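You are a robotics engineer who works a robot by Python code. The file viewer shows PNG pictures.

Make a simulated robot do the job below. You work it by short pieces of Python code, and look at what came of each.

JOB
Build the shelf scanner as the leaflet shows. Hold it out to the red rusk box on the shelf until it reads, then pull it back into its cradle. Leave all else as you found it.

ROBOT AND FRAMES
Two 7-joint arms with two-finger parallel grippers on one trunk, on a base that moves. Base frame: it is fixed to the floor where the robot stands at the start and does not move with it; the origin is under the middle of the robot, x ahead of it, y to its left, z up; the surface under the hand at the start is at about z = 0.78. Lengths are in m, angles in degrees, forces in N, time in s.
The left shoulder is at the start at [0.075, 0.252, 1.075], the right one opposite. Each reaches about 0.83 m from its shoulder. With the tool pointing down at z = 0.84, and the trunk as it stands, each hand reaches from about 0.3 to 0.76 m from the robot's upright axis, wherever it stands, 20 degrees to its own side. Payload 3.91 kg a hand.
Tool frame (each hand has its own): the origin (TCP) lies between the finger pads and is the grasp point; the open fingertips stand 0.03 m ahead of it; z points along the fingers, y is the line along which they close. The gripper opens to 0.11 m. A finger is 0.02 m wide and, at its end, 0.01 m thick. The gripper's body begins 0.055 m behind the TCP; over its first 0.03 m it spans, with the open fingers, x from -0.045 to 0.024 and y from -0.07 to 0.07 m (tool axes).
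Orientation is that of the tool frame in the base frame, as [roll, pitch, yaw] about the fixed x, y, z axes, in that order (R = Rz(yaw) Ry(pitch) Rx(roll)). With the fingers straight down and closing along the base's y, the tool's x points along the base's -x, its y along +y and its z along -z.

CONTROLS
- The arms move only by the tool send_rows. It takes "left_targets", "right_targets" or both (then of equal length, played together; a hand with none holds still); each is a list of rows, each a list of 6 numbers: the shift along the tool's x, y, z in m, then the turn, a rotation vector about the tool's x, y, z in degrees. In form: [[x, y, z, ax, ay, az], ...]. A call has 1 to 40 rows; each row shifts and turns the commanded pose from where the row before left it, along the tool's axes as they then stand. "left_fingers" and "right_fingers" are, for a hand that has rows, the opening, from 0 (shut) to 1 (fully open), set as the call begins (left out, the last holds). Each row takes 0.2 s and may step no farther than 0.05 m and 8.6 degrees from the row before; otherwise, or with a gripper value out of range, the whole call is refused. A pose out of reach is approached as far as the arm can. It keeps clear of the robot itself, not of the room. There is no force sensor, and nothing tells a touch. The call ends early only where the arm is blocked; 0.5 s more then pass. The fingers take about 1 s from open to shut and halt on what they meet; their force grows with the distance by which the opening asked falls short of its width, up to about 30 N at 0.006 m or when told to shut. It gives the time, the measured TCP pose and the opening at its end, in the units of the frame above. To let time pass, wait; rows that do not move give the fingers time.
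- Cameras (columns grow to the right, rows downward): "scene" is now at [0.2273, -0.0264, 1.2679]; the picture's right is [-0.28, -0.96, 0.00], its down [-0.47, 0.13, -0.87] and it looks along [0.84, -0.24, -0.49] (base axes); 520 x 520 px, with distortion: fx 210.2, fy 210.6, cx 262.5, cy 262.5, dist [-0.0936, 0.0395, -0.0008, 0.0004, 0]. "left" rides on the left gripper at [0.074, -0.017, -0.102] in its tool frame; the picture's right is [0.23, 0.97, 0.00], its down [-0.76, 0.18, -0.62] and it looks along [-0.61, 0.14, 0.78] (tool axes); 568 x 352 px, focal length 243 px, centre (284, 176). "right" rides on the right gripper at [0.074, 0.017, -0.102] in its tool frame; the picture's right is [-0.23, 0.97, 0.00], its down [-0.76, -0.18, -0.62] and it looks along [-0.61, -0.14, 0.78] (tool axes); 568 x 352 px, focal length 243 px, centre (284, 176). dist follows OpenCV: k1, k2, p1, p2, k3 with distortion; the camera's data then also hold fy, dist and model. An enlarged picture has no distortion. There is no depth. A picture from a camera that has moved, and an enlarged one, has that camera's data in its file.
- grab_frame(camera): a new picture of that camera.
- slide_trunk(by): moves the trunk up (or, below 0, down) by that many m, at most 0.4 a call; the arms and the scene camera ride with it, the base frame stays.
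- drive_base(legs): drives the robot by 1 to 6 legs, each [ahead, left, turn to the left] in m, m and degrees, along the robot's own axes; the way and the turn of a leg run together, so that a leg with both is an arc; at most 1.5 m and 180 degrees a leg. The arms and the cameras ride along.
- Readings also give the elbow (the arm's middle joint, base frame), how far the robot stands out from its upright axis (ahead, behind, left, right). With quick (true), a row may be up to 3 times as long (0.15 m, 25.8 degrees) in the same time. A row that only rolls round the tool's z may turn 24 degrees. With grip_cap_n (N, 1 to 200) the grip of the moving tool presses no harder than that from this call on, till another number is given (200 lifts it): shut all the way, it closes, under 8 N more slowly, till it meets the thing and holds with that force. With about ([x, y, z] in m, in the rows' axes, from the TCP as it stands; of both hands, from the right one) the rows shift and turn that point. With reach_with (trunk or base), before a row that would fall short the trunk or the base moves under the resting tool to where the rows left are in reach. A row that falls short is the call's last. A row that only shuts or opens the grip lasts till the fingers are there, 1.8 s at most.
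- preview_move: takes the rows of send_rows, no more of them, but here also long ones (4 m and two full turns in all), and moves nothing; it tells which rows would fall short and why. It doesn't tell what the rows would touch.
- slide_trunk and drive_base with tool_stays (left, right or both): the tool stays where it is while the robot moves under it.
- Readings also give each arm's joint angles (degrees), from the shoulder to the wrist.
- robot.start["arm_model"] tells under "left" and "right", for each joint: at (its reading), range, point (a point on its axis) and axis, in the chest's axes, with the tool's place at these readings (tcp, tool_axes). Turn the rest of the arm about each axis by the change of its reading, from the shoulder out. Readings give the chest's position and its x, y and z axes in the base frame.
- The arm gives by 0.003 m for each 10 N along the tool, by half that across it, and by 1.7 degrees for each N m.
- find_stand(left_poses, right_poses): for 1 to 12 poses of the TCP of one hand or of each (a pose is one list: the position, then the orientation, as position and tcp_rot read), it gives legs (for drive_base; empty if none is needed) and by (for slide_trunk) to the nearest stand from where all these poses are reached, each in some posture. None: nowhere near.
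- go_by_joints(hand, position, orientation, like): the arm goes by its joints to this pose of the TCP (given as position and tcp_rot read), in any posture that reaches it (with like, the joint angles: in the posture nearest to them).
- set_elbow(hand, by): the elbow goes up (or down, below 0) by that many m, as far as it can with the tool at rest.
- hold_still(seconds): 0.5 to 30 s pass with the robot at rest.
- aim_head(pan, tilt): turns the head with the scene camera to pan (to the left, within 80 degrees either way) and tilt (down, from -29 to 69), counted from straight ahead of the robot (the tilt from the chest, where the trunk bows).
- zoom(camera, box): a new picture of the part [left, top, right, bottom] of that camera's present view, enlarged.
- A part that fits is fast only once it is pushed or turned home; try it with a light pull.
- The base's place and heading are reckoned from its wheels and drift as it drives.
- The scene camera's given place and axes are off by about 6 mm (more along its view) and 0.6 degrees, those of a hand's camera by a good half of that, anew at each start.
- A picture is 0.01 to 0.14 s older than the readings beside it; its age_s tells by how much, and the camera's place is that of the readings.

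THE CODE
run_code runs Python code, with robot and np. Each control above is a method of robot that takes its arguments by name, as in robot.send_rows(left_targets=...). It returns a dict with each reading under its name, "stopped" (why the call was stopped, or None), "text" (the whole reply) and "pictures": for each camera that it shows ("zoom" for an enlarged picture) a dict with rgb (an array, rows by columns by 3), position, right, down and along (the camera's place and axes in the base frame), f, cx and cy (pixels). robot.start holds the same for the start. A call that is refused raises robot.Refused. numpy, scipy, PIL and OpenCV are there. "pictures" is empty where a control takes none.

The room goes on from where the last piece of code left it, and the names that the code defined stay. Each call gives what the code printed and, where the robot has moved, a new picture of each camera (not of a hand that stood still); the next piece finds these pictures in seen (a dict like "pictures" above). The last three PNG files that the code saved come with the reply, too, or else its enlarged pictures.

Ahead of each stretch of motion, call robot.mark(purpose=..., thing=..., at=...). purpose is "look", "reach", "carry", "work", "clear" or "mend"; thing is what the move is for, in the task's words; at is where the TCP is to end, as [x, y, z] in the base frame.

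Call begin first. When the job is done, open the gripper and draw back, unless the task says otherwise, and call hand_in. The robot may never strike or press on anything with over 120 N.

Request:
begin()

```text
The code runs in /workdir/runs/start0.
clock: 0.0
left_position: [0.4307, 0.0312, 1.2717]
left_tcp_rot: [180.0, -0.1, -179.9]
left_grip_width: 0.1098
left_joint angles: [166.7, 8.6, -86.3, 65.9, 129.8, -115.2, 68.1]
left_elbow: [0.3108, 0.2705, 1.3125]
right_position: [0.3261, -0.2831, 1.2094]
right_tcp_rot: [179.9, 0.0, -180.0]
right_grip_width: 0.1102
right_joint angles: [31.9, 134.8, 39.3, 111.2, 146.4, -99.8, 43.0]
right_elbow: [0.094, -0.4769, 1.3245]
trunk travel left (down, up): [-0.339, 0.176]
robot x, y, heading: [-0.0006, -0.0005, 0.1]
stands out: [0.479, 0.309, 0.341, 0.556]
chest position: [0.0584, -0.0003, 1.0851]
chest axes: [[0.8531, 0.0, -0.5218], [0.0, 1.0, 0.0], [0.5218, 0.0, 0.8531]]
head pan, tilt: [-16.0, 29.1]
at 0 s; pictures: scene, right, left
```

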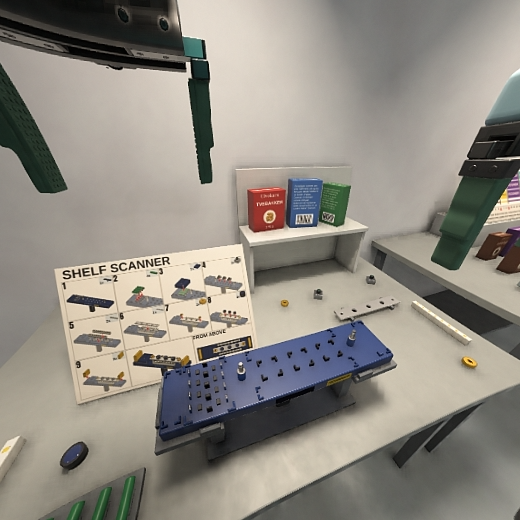

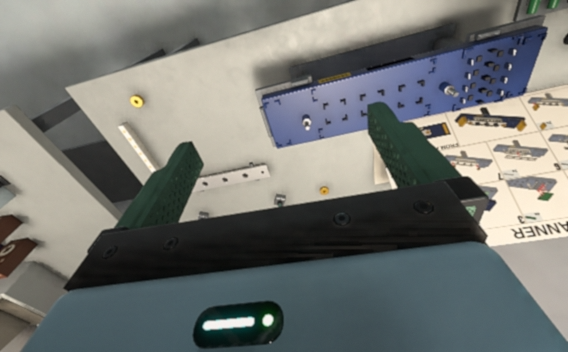

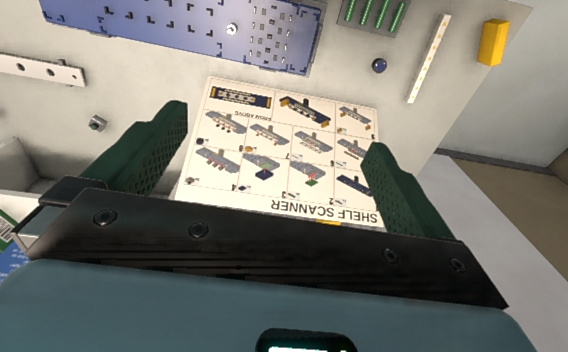

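```python
print(robot.start.keys())
print(robot.start['text'])
print(robot.start['arm_model'])
from PIL import Image
r = robot.zoom(camera='scene', box=[50,235,270,415])
p = r['pictures']['zoom']
print({k:(v if k!='rgb' else v.shape) for k,v in p.items()})
print(r['text'])
for k,v in robot.start['pictures'].items(): print(k,{a:(b if a!='rgb' else b.shape) for a,b in v.items()})
```

```text
dict_keys(['stopped', 'text', 'clock', 'left_position', 'left_tcp_rot', 'left_grip_width', 'left_joint angles', 'left_elbow', 'right_position', 'right_tcp_rot', 'right_grip_width', 'right_joint angles', 'right_elbow', 'trunk travel left (down, up)', 'robot x, y, heading', 'stands out', 'chest position', 'chest axes', 'head pan, tilt', 'pictures', 'arm_model'])
clock: 0.0
left_position: [0.4307, 0.0312, 1.2717]
left_tcp_rot: [180.0, -0.1, -179.9]
left_grip_width: 0.1098
left_joint angles: [166.7, 8.6, -86.3, 65.9, 129.8, -115.2, 68.1]
left_elbow: [0.3108, 0.2705, 1.3125]
right_position: [0.3261, -0.2831, 1.2094]
right_tcp_rot: [179.9, 0.0, -180.0]
right_grip_width: 0.1102
right_joint angles: [31.9, 134.8, 39.3, 111.2, 146.4, -99.8, 43.0]
right_elbow: [0.094, -0.4769, 1.3245]
trunk travel left (down, up): [-0.339, 0.176]
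robot x, y, heading: [-0.0006, -0.0005, 0.1]
stands out: [0.479, 0.309, 0.341, 0.556]
chest position: [0.0584, -0.0003, 1.0851]
chest axes: [[0.8531, 0.0, -0.5218], [0.0, 1.0, 0.0], [0.5218, 0.0, 0.8531]]
head pan, tilt: [-16.0, 29.1]
{'left': {'at': [166.68, 8.62, -86.32, 65.88, 129.77, -115.17, 68.07], 'range': [[-66.0, 170.0], [-23.0, 147.0], [-147.0, 147.0], [2.0, 144.0], [-164.0, 164.0], [-115.0, 115.0], [-172.0, 172.0]], 'point': [[0.02, 0.182, 0.0], [0.02, 0.252, 0.0], [0.0427, 0.267, 0.0961], [0.0949, 0.2723, 0.325], [0.1082, 0.206, 0.4024], [0.1223, 0.0306, 0.5151], [0.151, 0.0307, 0.4682]], 'axis': [[0.0, -1.0, 0.0], [-0.9731, 0.0, 0.2303], [-0.2277, -0.1499, -0.9621], [0.9733, -0.0634, -0.2205], [-0.0675, 0.8393, -0.5395], [-0.7911, -0.3745, -0.4836], [-0.5215, -0.0002, 0.8533]], 'slides': [False, False, False, False, False, False, False], 'tcp': [0.2214, 0.0307, 0.353], 'tool_axes': [[-0.8533, -0.0011, -0.5215], [-0.0011, 1.0, -0.0004], [0.5215, 0.0002, -0.8533]]}, 'right': {'at': [31.91, 134.75, 39.29, 111.16, 146.44, -99.81, 42.97], 'range': [[-66.0, 170.0], [-23.0, 147.0], [-147.0, 147.0], [2.0, 144.0], [-164.0, 164.0], [-115.0, 115.0], [-172.0, 172.0]], 'point': [[0.02, -0.182, 0.0], [0.02, -0.252, 0.0], [-0.0172, -0.3229, 0.0597], [-0.0913, -0.475, 0.2226], [-0.0455, -0.4239, 0.2992], [0.0643, -0.2835, 0.4082], [0.093, -0.2835, 0.3613]], 'axis': [[0.0, -1.0, 0.0], [-0.8489, 0.0, -0.5286], [-0.3721, -0.7101, 0.5977], [-0.828, 0.5449, 0.1319], [0.5254, 0.6721, 0.5217], [0.5819, -0.7312, 0.356], [0.5222, 0.0003, -0.8528]], 'slides': [False, False, False, False, False, False, False], 'tcp': [0.1635, -0.2835, 0.2461], 'tool_axes': [[-0.8528, -0.0008, -0.5222], [-0.0008, 1.0, -0.0002], [0.5222, 0.0003, -0.8528]]}}
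{'position': array([ 0.2273, -0.0264,  1.2679]), 'right': array([-0.276 , -0.9612,  0.    ]), 'down': array([-0.467 ,  0.1341, -0.874 ]), 'along': array([ 0.8401, -0.2412, -0.4859]), 'f': 468.8, 'cx': 502.6, 'cy': 112.8, 'age_s': 0.111, 'rgb': (520, 520, 3)}
2.23 times; it has an f, cx and cy of its own
scene {'position': array([ 0.2273, -0.0264,  1.2679]), 'right': array([-0.276 , -0.9612,  0.    ]), 'down': array([-0.467 ,  0.1341, -0.874 ]), 'along': array([ 0.8401, -0.2412, -0.4859]), 'f': 210.2, 'cx': 262.5, 'cy': 262.5, 'fy': 210.6, 'dist': array([-0.0936,  0.0395, -0.0008,  0.0004,  0.    ]), 'model': 'radial', 'age_s': 0.111, 'rgb': (520, 520, 3)}
right {'position': array([ 0.2519, -0.2647,  1.3115]), 'right': array([ 2.251e-01,  9.743e-01, -6.000e-04]), 'down': array([ 0.7619, -0.1757,  0.6234]), 'along': array([ 0.6073, -0.1408, -0.7819]), 'f': 243.3, 'cx': 284.0, 'cy': 176.0, 'age_s': 0.085, 'rgb': (352, 568, 3)}
left {'position': array([0.3572, 0.0119, 1.3728]), 'right': array([-2.284e-01,  9.736e-01, -4.000e-04]), 'down': array([0.7611, 0.1788, 0.6235]), 'along': array([ 0.6071,  0.1421, -0.7818]), 'f': 243.3, 'cx': 284.0, 'cy': 176.0, 'age_s': 0.082, 'rgb': (352, 568, 3)}
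at 0 s; pictures: 002_zoom.png
```

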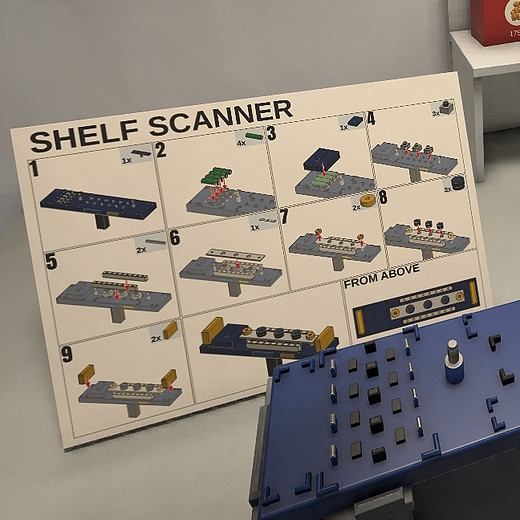

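```python
def zs(cam, box, name=None):
    r = robot.zoom(camera=cam, box=box)
    p = r['pictures']['zoom']
    if name: Image.fromarray(p['rgb']).save(name)
    return p
def mont(ps, name, cols=2):
    ims=[p['rgb'] if isinstance(p,dict) else p for p in ps]
    h=max(i.shape[0] for i in ims); w=max(i.shape[1] for i in ims)
    rows=(len(ims)+cols-1)//cols
    out=np.zeros((rows*h,cols*w,3),np.uint8)
    for k,i in enumerate(ims):
        out[(k//cols)*h:(k//cols)*h+i.shape[0],(k%cols)*w:(k%cols)*w+i.shape[1]]=i
    Image.fromarray(out).save(name)
ps=[zs('scene',b) for b in ([55,268,120,333],[108,262,173,327],[153,256,218,321],[195,250,260,315])]
mont(ps,'a.png')
ps=[zs('scene',b) for b in ([60,308,125,373],[112,298,177,363],[158,290,223,355],[198,280,263,345])]
mont(ps,'b.png')
ps=[zs('scene',b) for b in ([68,345,133,410],[125,325,200,400],[188,315,258,385],[150,310,400,470])]
mont(ps,'c.png')
```

```text
at 0 s; pictures: a.png, b.png, c.png
```

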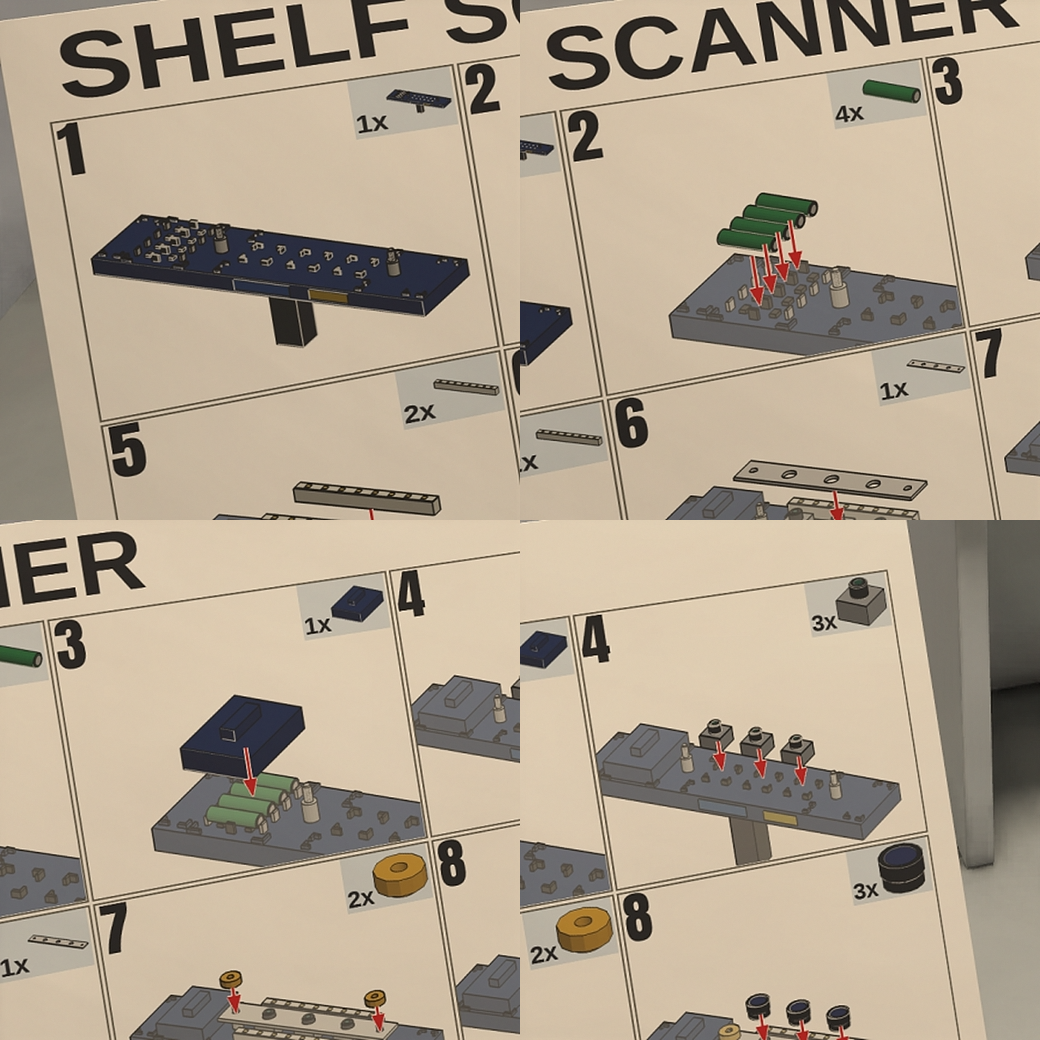

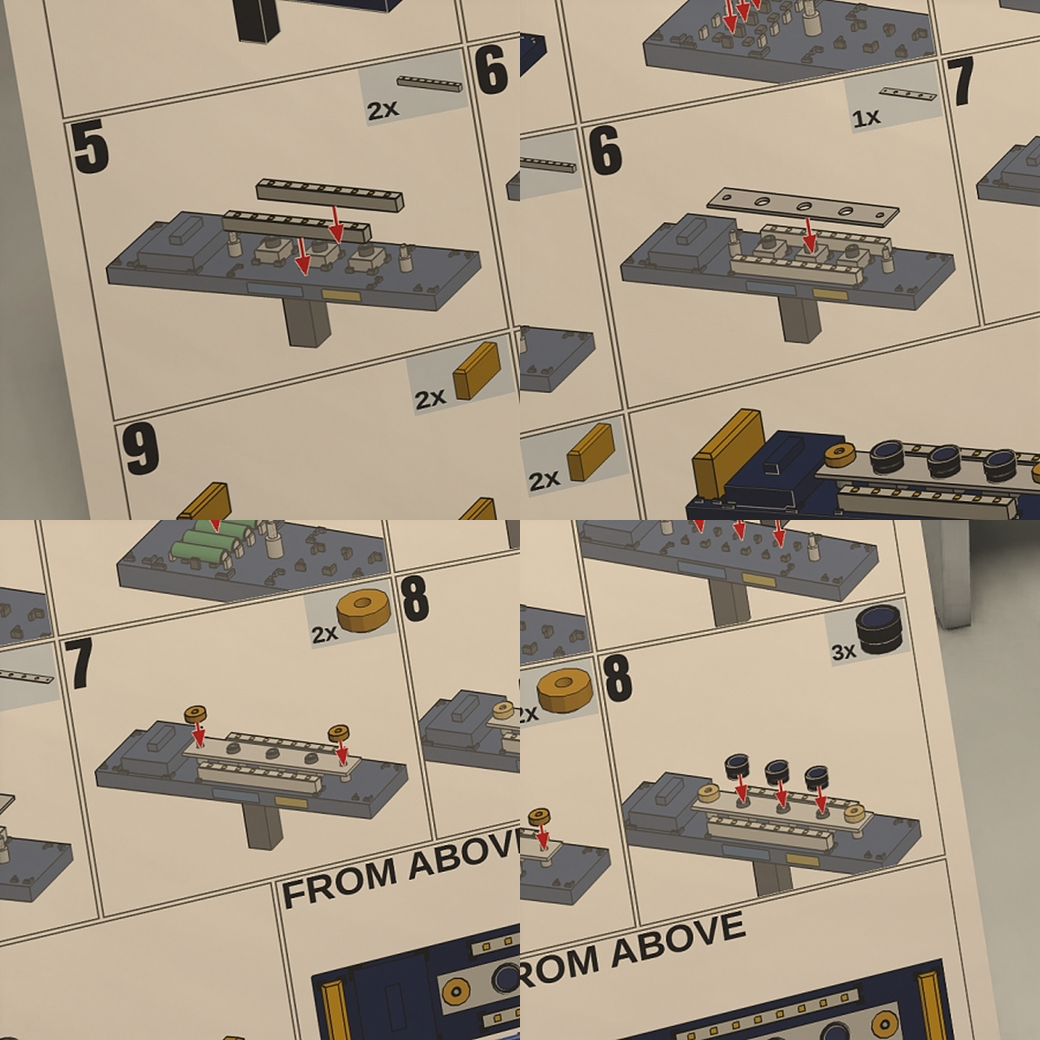

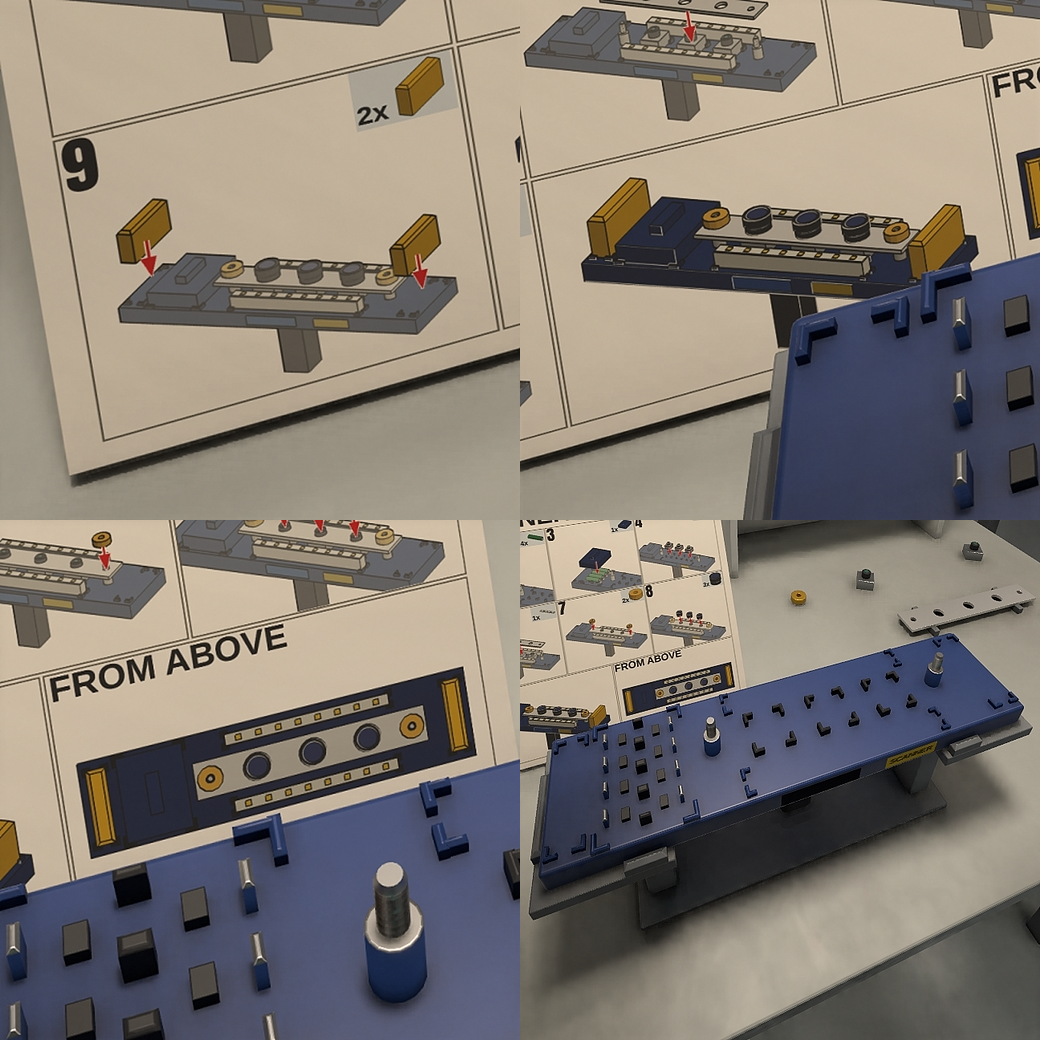

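```python
ps=[zs('scene',b) for b in ([260,250,400,390],[370,270,500,400],[0,390,160,520],[230,155,380,305])]
mont(ps,'a.png')
ps=[zs('left',b) for b in ([330,0,540,130],[0,0,200,150],[130,0,330,110],[280,150,400,250])]
mont(ps,'b.png')
ps=[zs('right',b) for b in ([60,60,260,210],[180,130,380,250],[250,10,450,160],[400,0,568,130])]
mont(ps,'c.png')
```

```text
at 0 s; pictures: a.png, b.png, c.png
```

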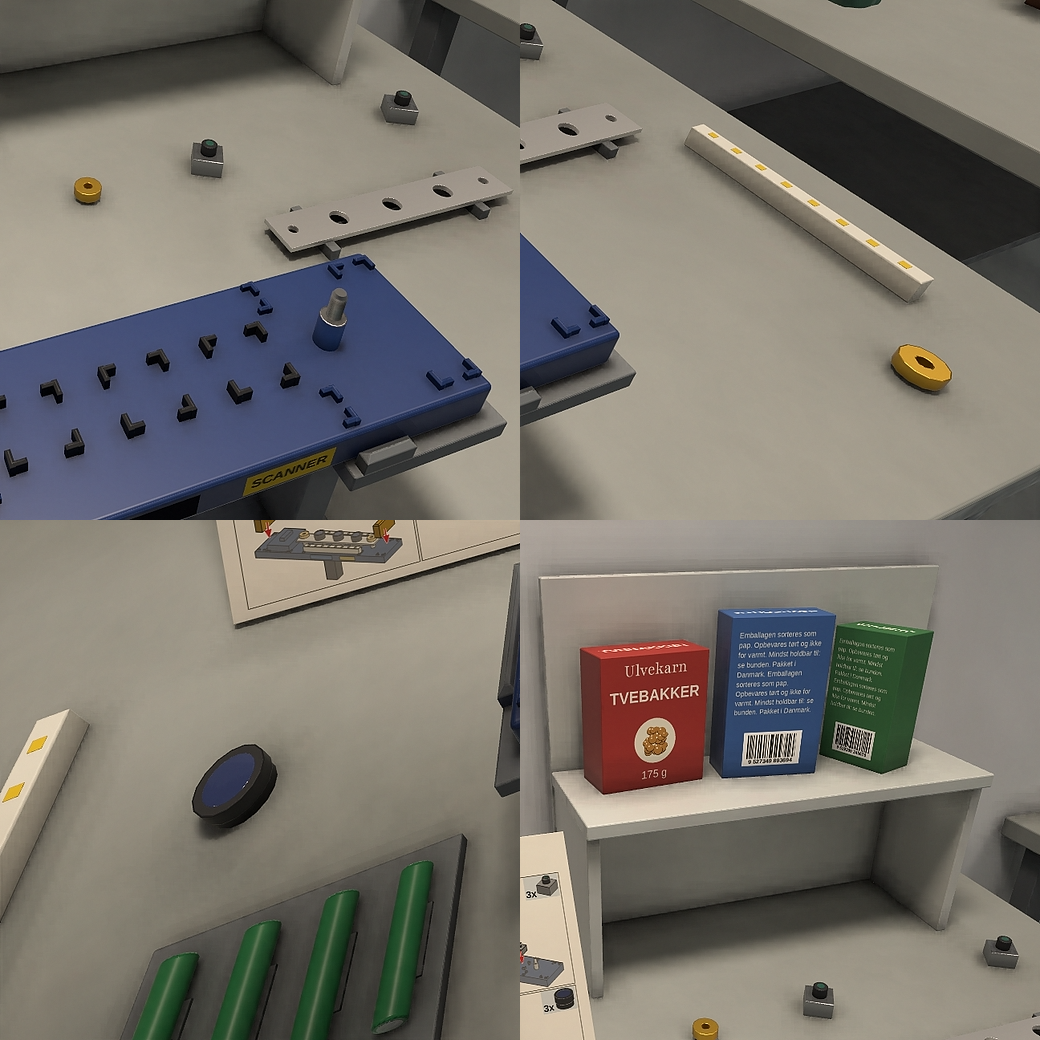

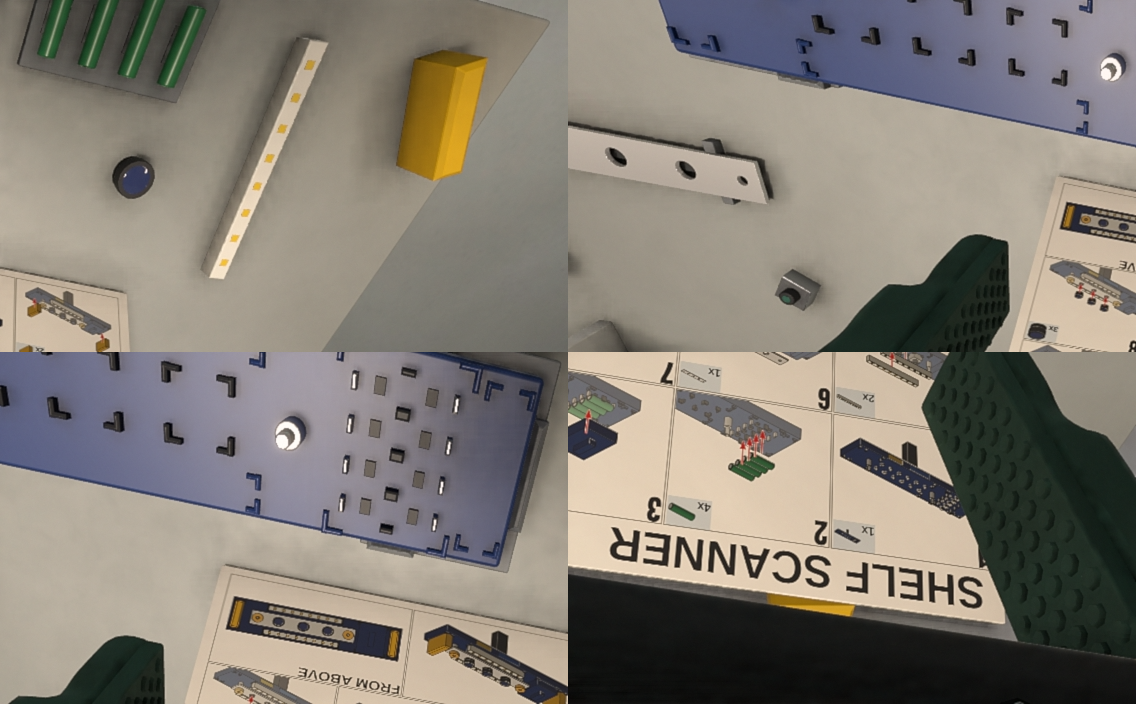

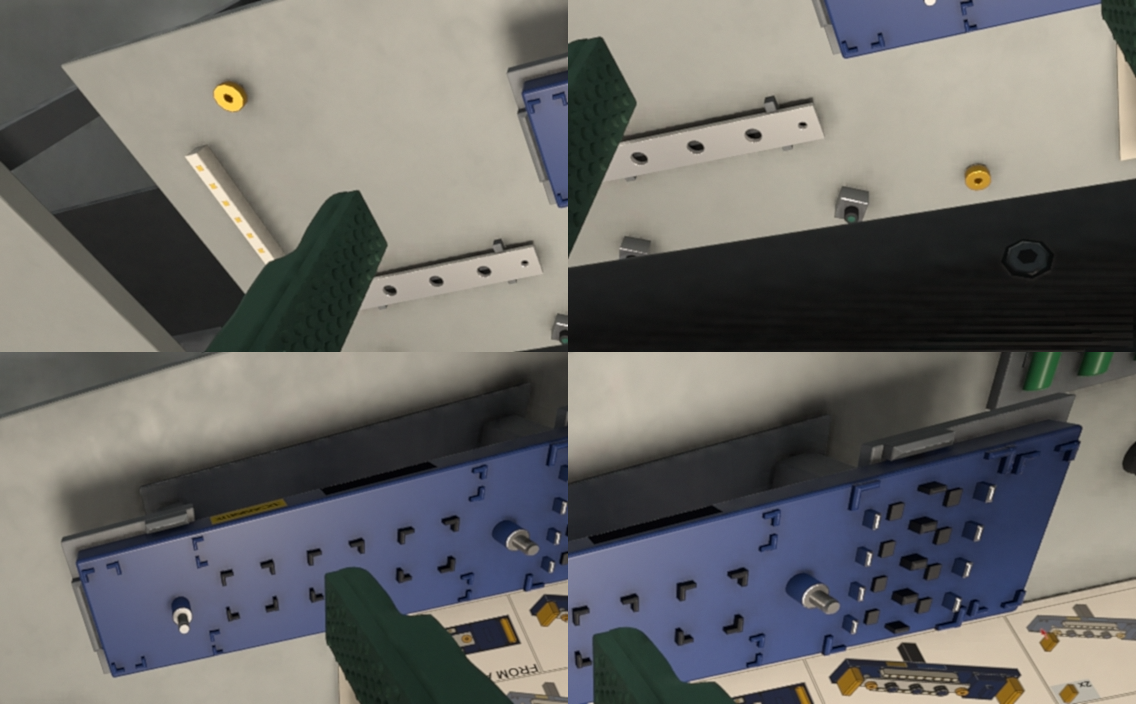

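```python
S0=robot.start['pictures']
robot.mark(purpose='look', thing='parts on the table', at=[0.4307,0.0312,1.2717])
r=robot.aim_head(pan=22, tilt=45)
print(r['text'])
S1=r['pictures']
```

```text
clock: 1.3
left_position: [0.4307, 0.0312, 1.2717]
left_tcp_rot: [180.0, -0.1, -179.9]
left_grip_width: 0.1098
left_joint angles: [166.7, 8.6, -86.3, 65.9, 129.8, -115.2, 68.1]
left_elbow: [0.3108, 0.2705, 1.3125]
right_position: [0.3261, -0.2831, 1.2094]
right_tcp_rot: [179.9, 0.0, -180.0]
right_grip_width: 0.1102
right_joint angles: [31.9, 134.8, 39.3, 111.2, 146.4, -99.8, 43.0]
right_elbow: [0.094, -0.4769, 1.3245]
trunk travel left (down, up): [-0.339, 0.176]
robot x, y, heading: [-0.0006, -0.0005, 0.1]
stands out: [0.479, 0.309, 0.341, 0.556]
chest position: [0.0585, -0.0003, 1.0851]
chest axes: [[0.8531, 0.0, -0.5218], [0.0, 1.0, 0.0], [0.5218, 0.0, 0.8531]]
head pan, tilt: [10.4, 40.1]
cut short: leg 1
at 1 s; pictures: scene
```

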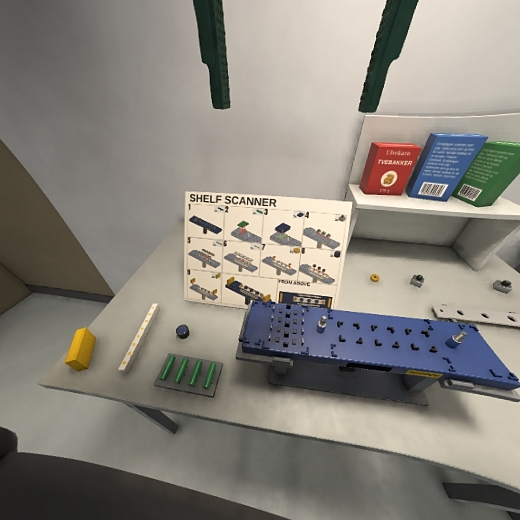

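```python
import cv2
from scipy.spatial.transform import Rotation as Rot
def ray(p,u,v):
    if 'dist' in p and p['dist'] is not None and np.any(p['dist']):
        K=np.array([[p['f'],0,p['cx']],[0,p.get('fy',p['f']),p['cy']],[0,0,1]])
        x,y=cv2.undistortPointsIter(np.array([[[u,v]]],float),K,np.array(p['dist'],float),None,None,(3,100,1e-9))[0,0]
    else:
        x=(u-p['cx'])/p['f']; y=(v-p['cy'])/p.get('fy',p['f'])
    d=x*np.array(p['right'])+y*np.array(p['down'])+np.array(p['along'])
    return np.array(p['position']),d/np.linalg.norm(d)
def onz(p,u,v,z):
    o,d=ray(p,u,v); return o+d*(z-o[2])/d[2]
def proj(p,X):
    X=np.atleast_2d(np.array(X,float))-p['position']
    c=np.stack([X@p['right'],X@p['down'],X@p['along']],1)
    K=np.array([[p['f'],0,p['cx']],[0,p.get('fy',p['f']),p['cy']],[0,0,1]])
    d=np.array(p['dist'],float) if 'dist' in p else np.zeros(5)
    return cv2.projectPoints(c,np.zeros(3),np.zeros(3),K,d)[0].reshape(-1,2).squeeze()
def tri(*obs):
    A=np.zeros((3,3));b=np.zeros(3);rs=[]
    for p,u,v in obs:
        o,d=ray(p,u,v);M=np.eye(3)-np.outer(d,d);A+=M;b+=M@o;rs.append((o,d,M))
    X=np.linalg.solve(A,b)
    return X,[round(float(np.linalg.norm(M@(X-o))),4) for o,d,M in rs]
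np.set_printoptions(precision=4,suppress=True,linewidth=150)
S1=seen['scene']
print({k:v for k,v in S1.items() if k!='rgb'})
ps=[zs('scene',b) for b in ([50,290,170,410],[140,300,250,410],[225,280,355,410],[330,290,520,440])]
Z1=ps
mont(ps,'a.png')
ps=[zs('scene',b) for b in ([160,170,370,380],[340,215,520,340],[340,100,520,260],[240,330,440,440])]
Z2=ps
mont(ps,'b.png')
```

```text
{'position': array([0.223 , 0.0162, 1.25  ]), 'right': array([ 0.1806, -0.9836,  0.    ]), 'down': array([-0.634 , -0.1164, -0.7646]), 'along': array([ 0.752 ,  0.1381, -0.6445]), 'f': 210.2, 'cx': 262.5, 'cy': 262.5, 'fy': 210.6, 'dist': array([-0.0936,  0.0395, -0.0008,  0.0004,  0.    ]), 'model': 'radial', 'age_s': 0.084}
at 1 s; pictures: a.png, b.png
```

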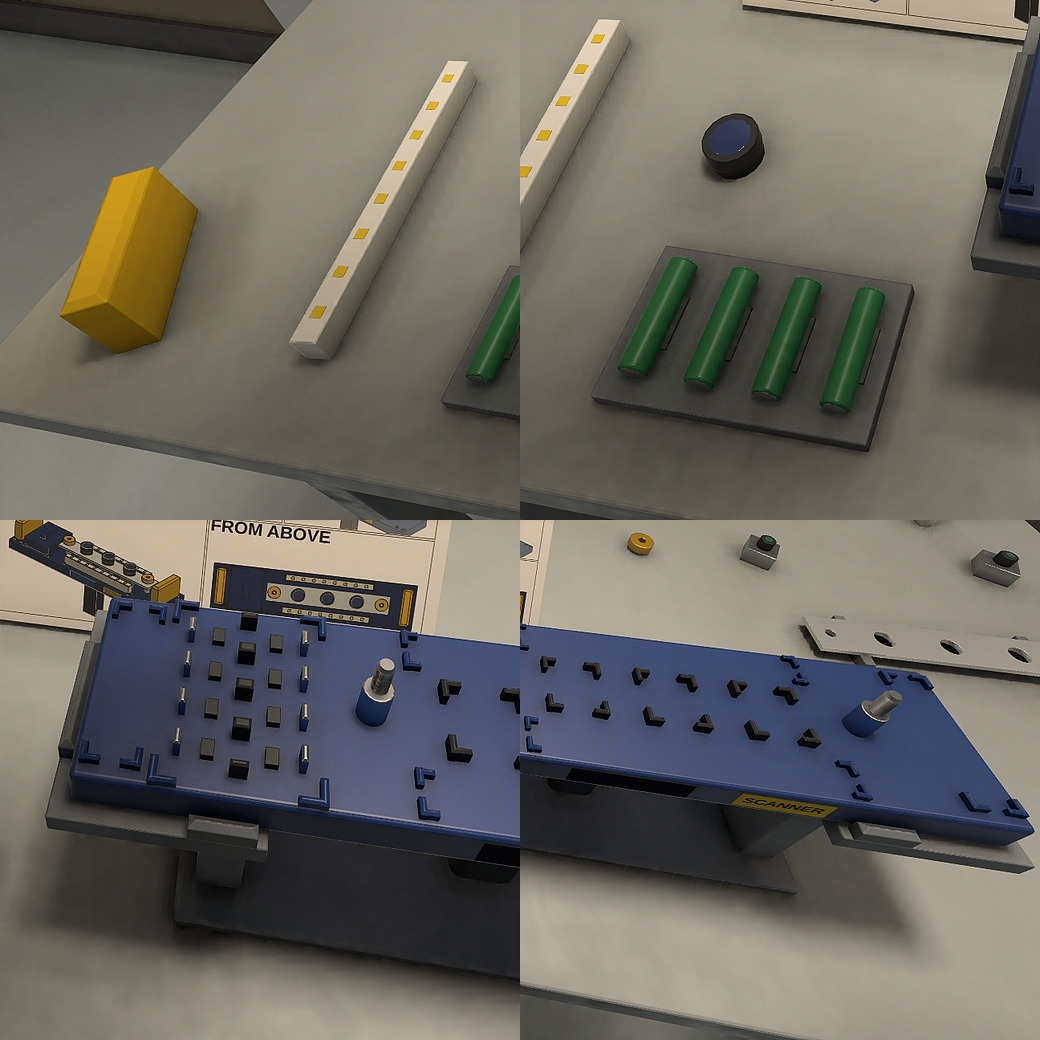

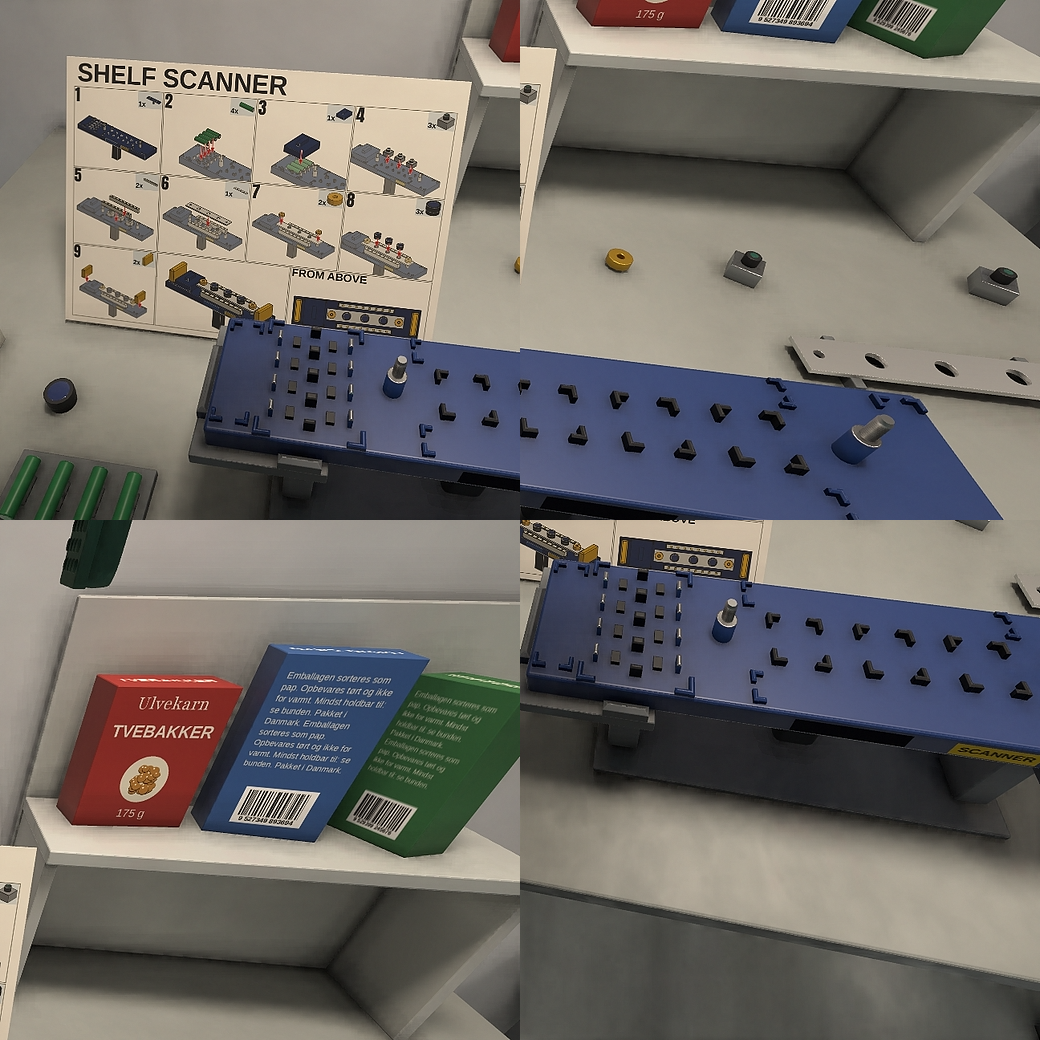

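```python
sc,L0,R0=S0['scene'],S0['left'],S0['right']
print('postL',tri((sc,240,364),(S1,323.5,317),(L0,230,30),(R0,456,94)))
print('postR',tri((sc,353,328),(S1,463.5,334),(R0,306,127)))
print('plate near left',tri((sc,160,434),(S1,242.5,345),(R0,547,27)))
print('plate far left',tri((sc,163,375),(S1,252,300),(L0,307,74)))
print('plate far right',tri((sc,360,320),(R0,276,147),(L0,39,19)))
print('nut1',tri((sc,284,302),(S1,374.5,277),(R0,324,190)))
print('mod1',tri((sc,316.5,290),(S1,420,276),(R0,280,203),(L0,92,126)))
print('lens',tri((sc,73,454),(S1,180.5,329),(L0,379,66)))
print('nut2',tri((sc,471,361),(R0,136,101)))
print('leaf TL',tri((sc,54,268),(S1,184,191),(L0,382,222)))
print('leaf TR',tri((sc,241,243),(S1,352,202)))
print('leaf BL',tri((sc,80,403),(S1,184,301),(L0,376,108)))
print('leaf BR', onz(L0,209,76,0.78))
for n,(p,u,v) in dict(tl=(S1,38,382),tr=(R0,65,88),tb=(S1,156,245),bump=(S1,78,366),bar1=(S1,121,372),bar2=(S1,156,308),tray1=(S1,154,386),tray2=(S1,214,397),tray3=(S1,223,362),mod2=(sc,371,281),bar3=(sc,415,305),bar4=(sc,470,343),st1=(sc,333,313),st2=(sc,398,302),shelf=(sc,357,272)).items():
    print(n,onz(p,u,v,0.78))
print('red box',tri((sc,254,232),(S1,364,192)),tri((sc,284,228),(S1,402,194)),tri((sc,251,192),(S1,375,146)))
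```

```text
postL (array([ 0.4319, -0.0494,  0.968 ]), [0.0039, 0.0062, 0.0048, 0.005])
postR (array([ 0.4444, -0.2698,  0.9618]), [0.0087, 0.0034, 0.0088])
plate near left (array([0.3853, 0.0778, 0.924 ]), [0.0028, 0.0038, 0.0055])
plate far left (array([0.4666, 0.0781, 0.9451]), [0.0024, 0.0033, 0.001])
plate far right (array([ 0.4829, -0.3309,  0.9375]), [0.0081, 0.0074, 0.0062])
nut1 (array([ 0.7502, -0.2553,  0.7879]), [0.0075, 0.0052, 0.0116])
mod1 (array([ 0.7431, -0.3831,  0.8192]), [0.0111, 0.007, 0.0126, 0.008])
lens (array([0.445 , 0.2399, 0.8319]), [0.0034, 0.0067, 0.0033])
nut2 (array([ 0.3789, -0.612 ,  0.8128]), [0.0063, 0.0063])
leaf TL (array([0.6616, 0.2781, 1.0668]), [0.0035, 0.0062, 0.0036])
leaf TR (array([ 0.7537, -0.1166,  1.0324]), [0.0017, 0.0017])
leaf BL (array([0.5375, 0.2812, 0.8151]), [0.0055, 0.0059, 0.0009])
leaf BR [ 0.5655 -0.1203  0.78  ]
tl [0.2953 0.5171 0.78  ]
tr [ 0.3201 -0.7684  0.78  ]
tb [0.8004 0.5499 0.78  ]
bump [0.3368 0.4635 0.78  ]
bar1 [0.3449 0.3574 0.78  ]
bar2 [0.5214 0.3765 0.78  ]
tray1 [0.3342 0.2687 0.78  ]
tray2 [0.3402 0.1373 0.78  ]
tray3 [0.4131 0.1418 0.78  ]
mod2 [ 0.7907 -0.6632  0.78  ]
bar3 [ 0.6147 -0.711   0.78  ]
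bar4 [ 0.4378 -0.7175  0.78  ]
st1 [ 0.6687 -0.4005  0.78  ]
st2 [ 0.647  -0.6639  0.78  ]
shelf [ 0.8692 -0.6522  0.78  ]
red box (array([ 0.9828, -0.2075,  0.9746]), [0.0021, 0.0021]) (array([ 0.9446, -0.3173,  0.9933]), [0.0019, 0.0019]) (array([ 1.0336, -0.2124,  1.1156]), [0.0008, 0.0008])
at 1 s; pictures: none, as the robot has not moved
```

```python
import time
def cur(cam):
    return robot.grab_frame(camera=cam)['pictures'][cam]
def tiles(cam,pts,mag=6,base=None,margin=4):
    """zoom tiles covering the projection of 3D pts"""
    b=base if base is not None else cur(cam)
    H,W=b['rgb'].shape[:2]
    uv=np.atleast_2d(proj(b,pts))
    x0,y0=np.maximum(uv.min(0)-margin,0); x1,y1=np.minimum(uv.max(0)+margin,[W,H])
    tw,th=W/mag,H/mag
    nx=max(1,int(np.ceil((x1-x0)/(tw*0.85)))); ny=max(1,int(np.ceil((y1-y0)/(th*0.85))))
    out=[]
    for i in range(nx):
        for j in range(ny):
            cx=x0+(i+.5)*(x1-x0)/nx; cy=y0+(j+.5)*(y1-y0)/ny
            cx=np.clip(cx,tw/2,W-tw/2); cy=np.clip(cy,th/2,H-th/2)
            box=[int(round(cx-tw/2)),int(round(cy-th/2)),int(round(cx+tw/2)),int(round(cy+th/2))]
            p=robot.zoom(camera=cam,box=box)['pictures']['zoom']; p['cam']=cam
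            out.append(p)
    b['cam']=cam
    return out+[b]
def ortho(ts,x0,x1,y0,y1,z,res=0.0004,grid=0.01,fix=None,label=True):
    """image up = +x, image right = -y"""
    xs=np.arange(x1,x0,-res); ys=np.arange(y1,y0,-res)
    X,Y=np.meshgrid(xs,ys,indexing='ij'); P=np.stack([X,Y,np.full_like(X,z)],-1).reshape(-1,3)
    out=np.zeros(X.shape+(3,),np.uint8); done=np.zeros(X.shape,bool)
    for p in ts:
        if fix: p=fix(p)
        Q=P-p['position']; c=np.stack([Q@p['right'],Q@p['down'],Q@p['along']],1)
        x=c[:,0]/c[:,2]; y=c[:,1]/c[:,2]
        if 'dist' in p:
            k1,k2,p1,p2,k3=p['dist']; r2=x*x+y*y; k=1+k1*r2+k2*r2*r2+k3*r2**3
            x,y=x*k+2*p1*x*y+p2*(r2+2*x*x), y*k+p1*(r2+2*y*y)+2*p2*x*y
        u=(p['f']*x+p['cx']-PXO).reshape(X.shape).astype(np.float32); v=(p.get('fy',p['f'])*y+p['cy']-PXO).reshape(X.shape).astype(np.float32)
        H,W=p['rgb'].shape[:2]
        m=(u>=0)&(u<=W-1)&(v>=0)&(v<=H-1)&~done&(c[:,2].reshape(X.shape)>0)
        im=cv2.remap(p['rgb'],u,v,cv2.INTER_LINEAR)
        out[m]=im[m]; done|=m
    if grid:
        ov=out.copy()
        for gx in np.arange(np.ceil(x0/grid)*grid,x1,grid):
            r=int(round((x1-gx)/res)); cv2.line(ov,(0,r),(out.shape[1],r),(255,255,0),1)
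        for gy in np.arange(np.ceil(y0/grid)*grid,y1,grid):
            c=int(round((y1-gy)/res)); cv2.line(ov,(c,0),(c,out.shape[0]),(255,255,0),1)
        out=cv2.addWeighted(ov,0.25,out,0.75,0)
        step=grid*max(1,int(np.ceil(42*res/grid)))
        for gx in np.arange(np.ceil(x0/step)*step,x1,step):
            cv2.putText(out,'%.0f'%(gx*1000),(1,int(round((x1-gx)/res))+4),0,0.4,(255,60,60),1,cv2.LINE_AA)
        for gy in np.arange(np.ceil(y0/step)*step,y1,step):
            cv2.putText(out,'%.0f'%(gy*1000),(int(round((y1-gy)/res))-12,11),0,0.4,(255,60,60),1,cv2.LINE_AA)
    return out
PXO=0.0
def boxpts(x0,x1,y0,y1,z0,z1): return np.array([[x,y,z] for x in np.linspace(x0,x1,3) for y in np.linspace(y0,y1,3) for z in (z0,z1)])
t=time.time()
bp=boxpts(0.37,0.49,-0.34,0.09,0.93,0.97)
TS=tiles('scene',bp); TL=tiles('left',bp,mag=5); TR=tiles('right',bp,mag=4)
print(len(TS),len(TL),len(TR),time.time()-t)
mont([ortho(T,0.36,0.51,-0.36,0.11,0.937) for T in (TS,TL,TR)],'a.png',1)
```

```text
9 9 10 10.107283115386963
at 1 s; pictures: a.png
```

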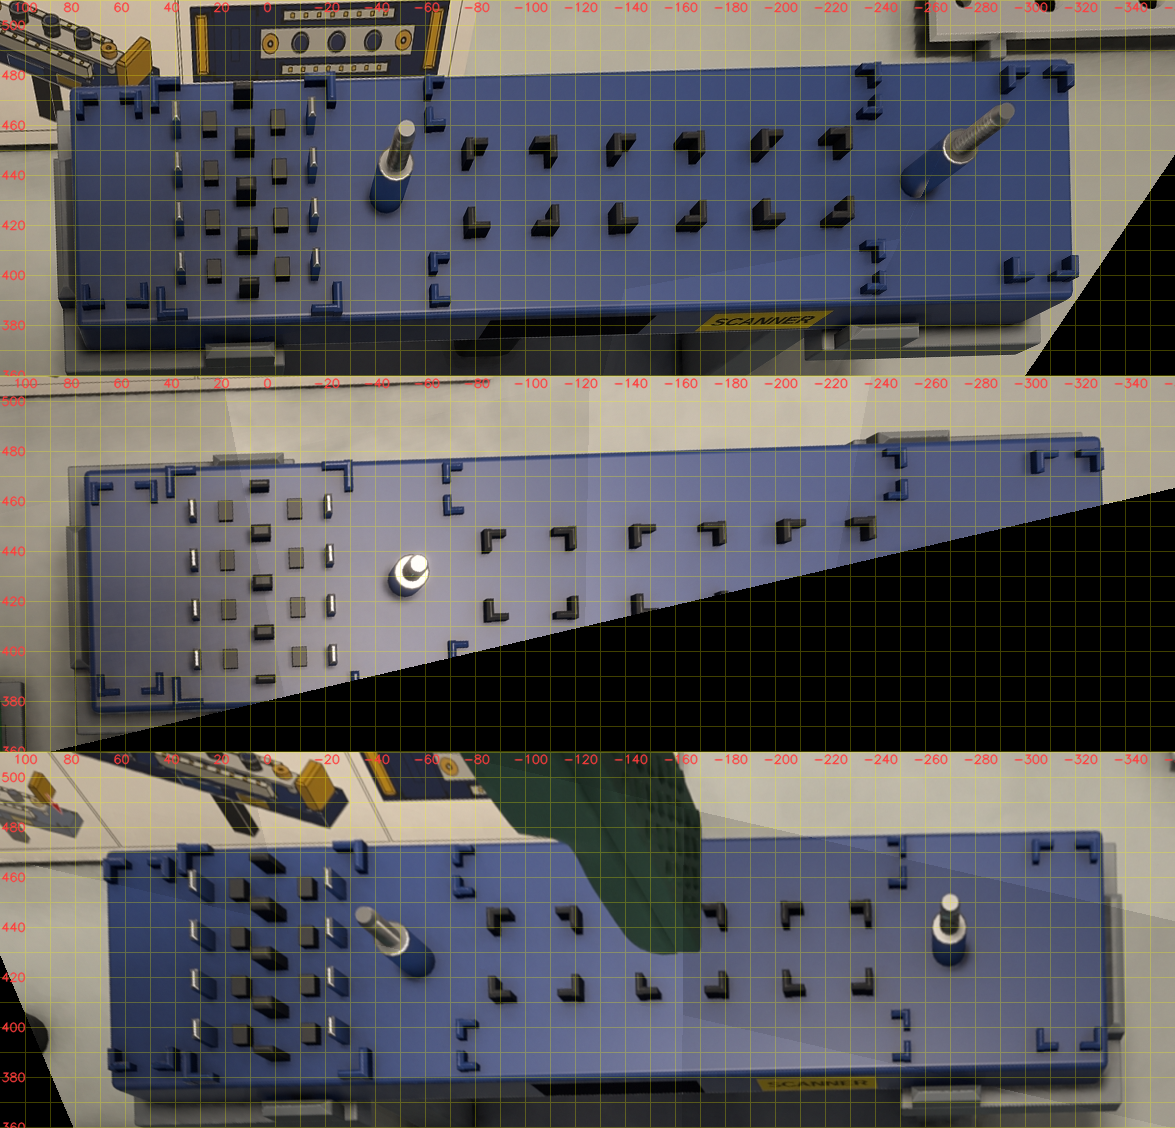

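```python
bp=boxpts(0.30,0.54,0.1,0.5,0.79,0.83)
TS2=tiles('scene',bp,mag=5); TL2=tiles('left',bp,mag=4)
mont([ortho(T,0.29,0.53,0.09,0.5,0.80,res=0.0005) for T in (TS2,TL2)],'a.png',1)
ps=[zs('scene',b) for b in ([258,295,318,355],[155,345,225,415],[305,300,355,350],[320,330,400,410])]
mont(ps,'b.png')
ps=[zs('right',b) for b in ([455,25,550,85],[430,60,525,120],[255,85,350,145],[320,40,440,115])]
mont(ps,'c.png')
```

```text
at 1 s; pictures: a.png, b.png, c.png
```

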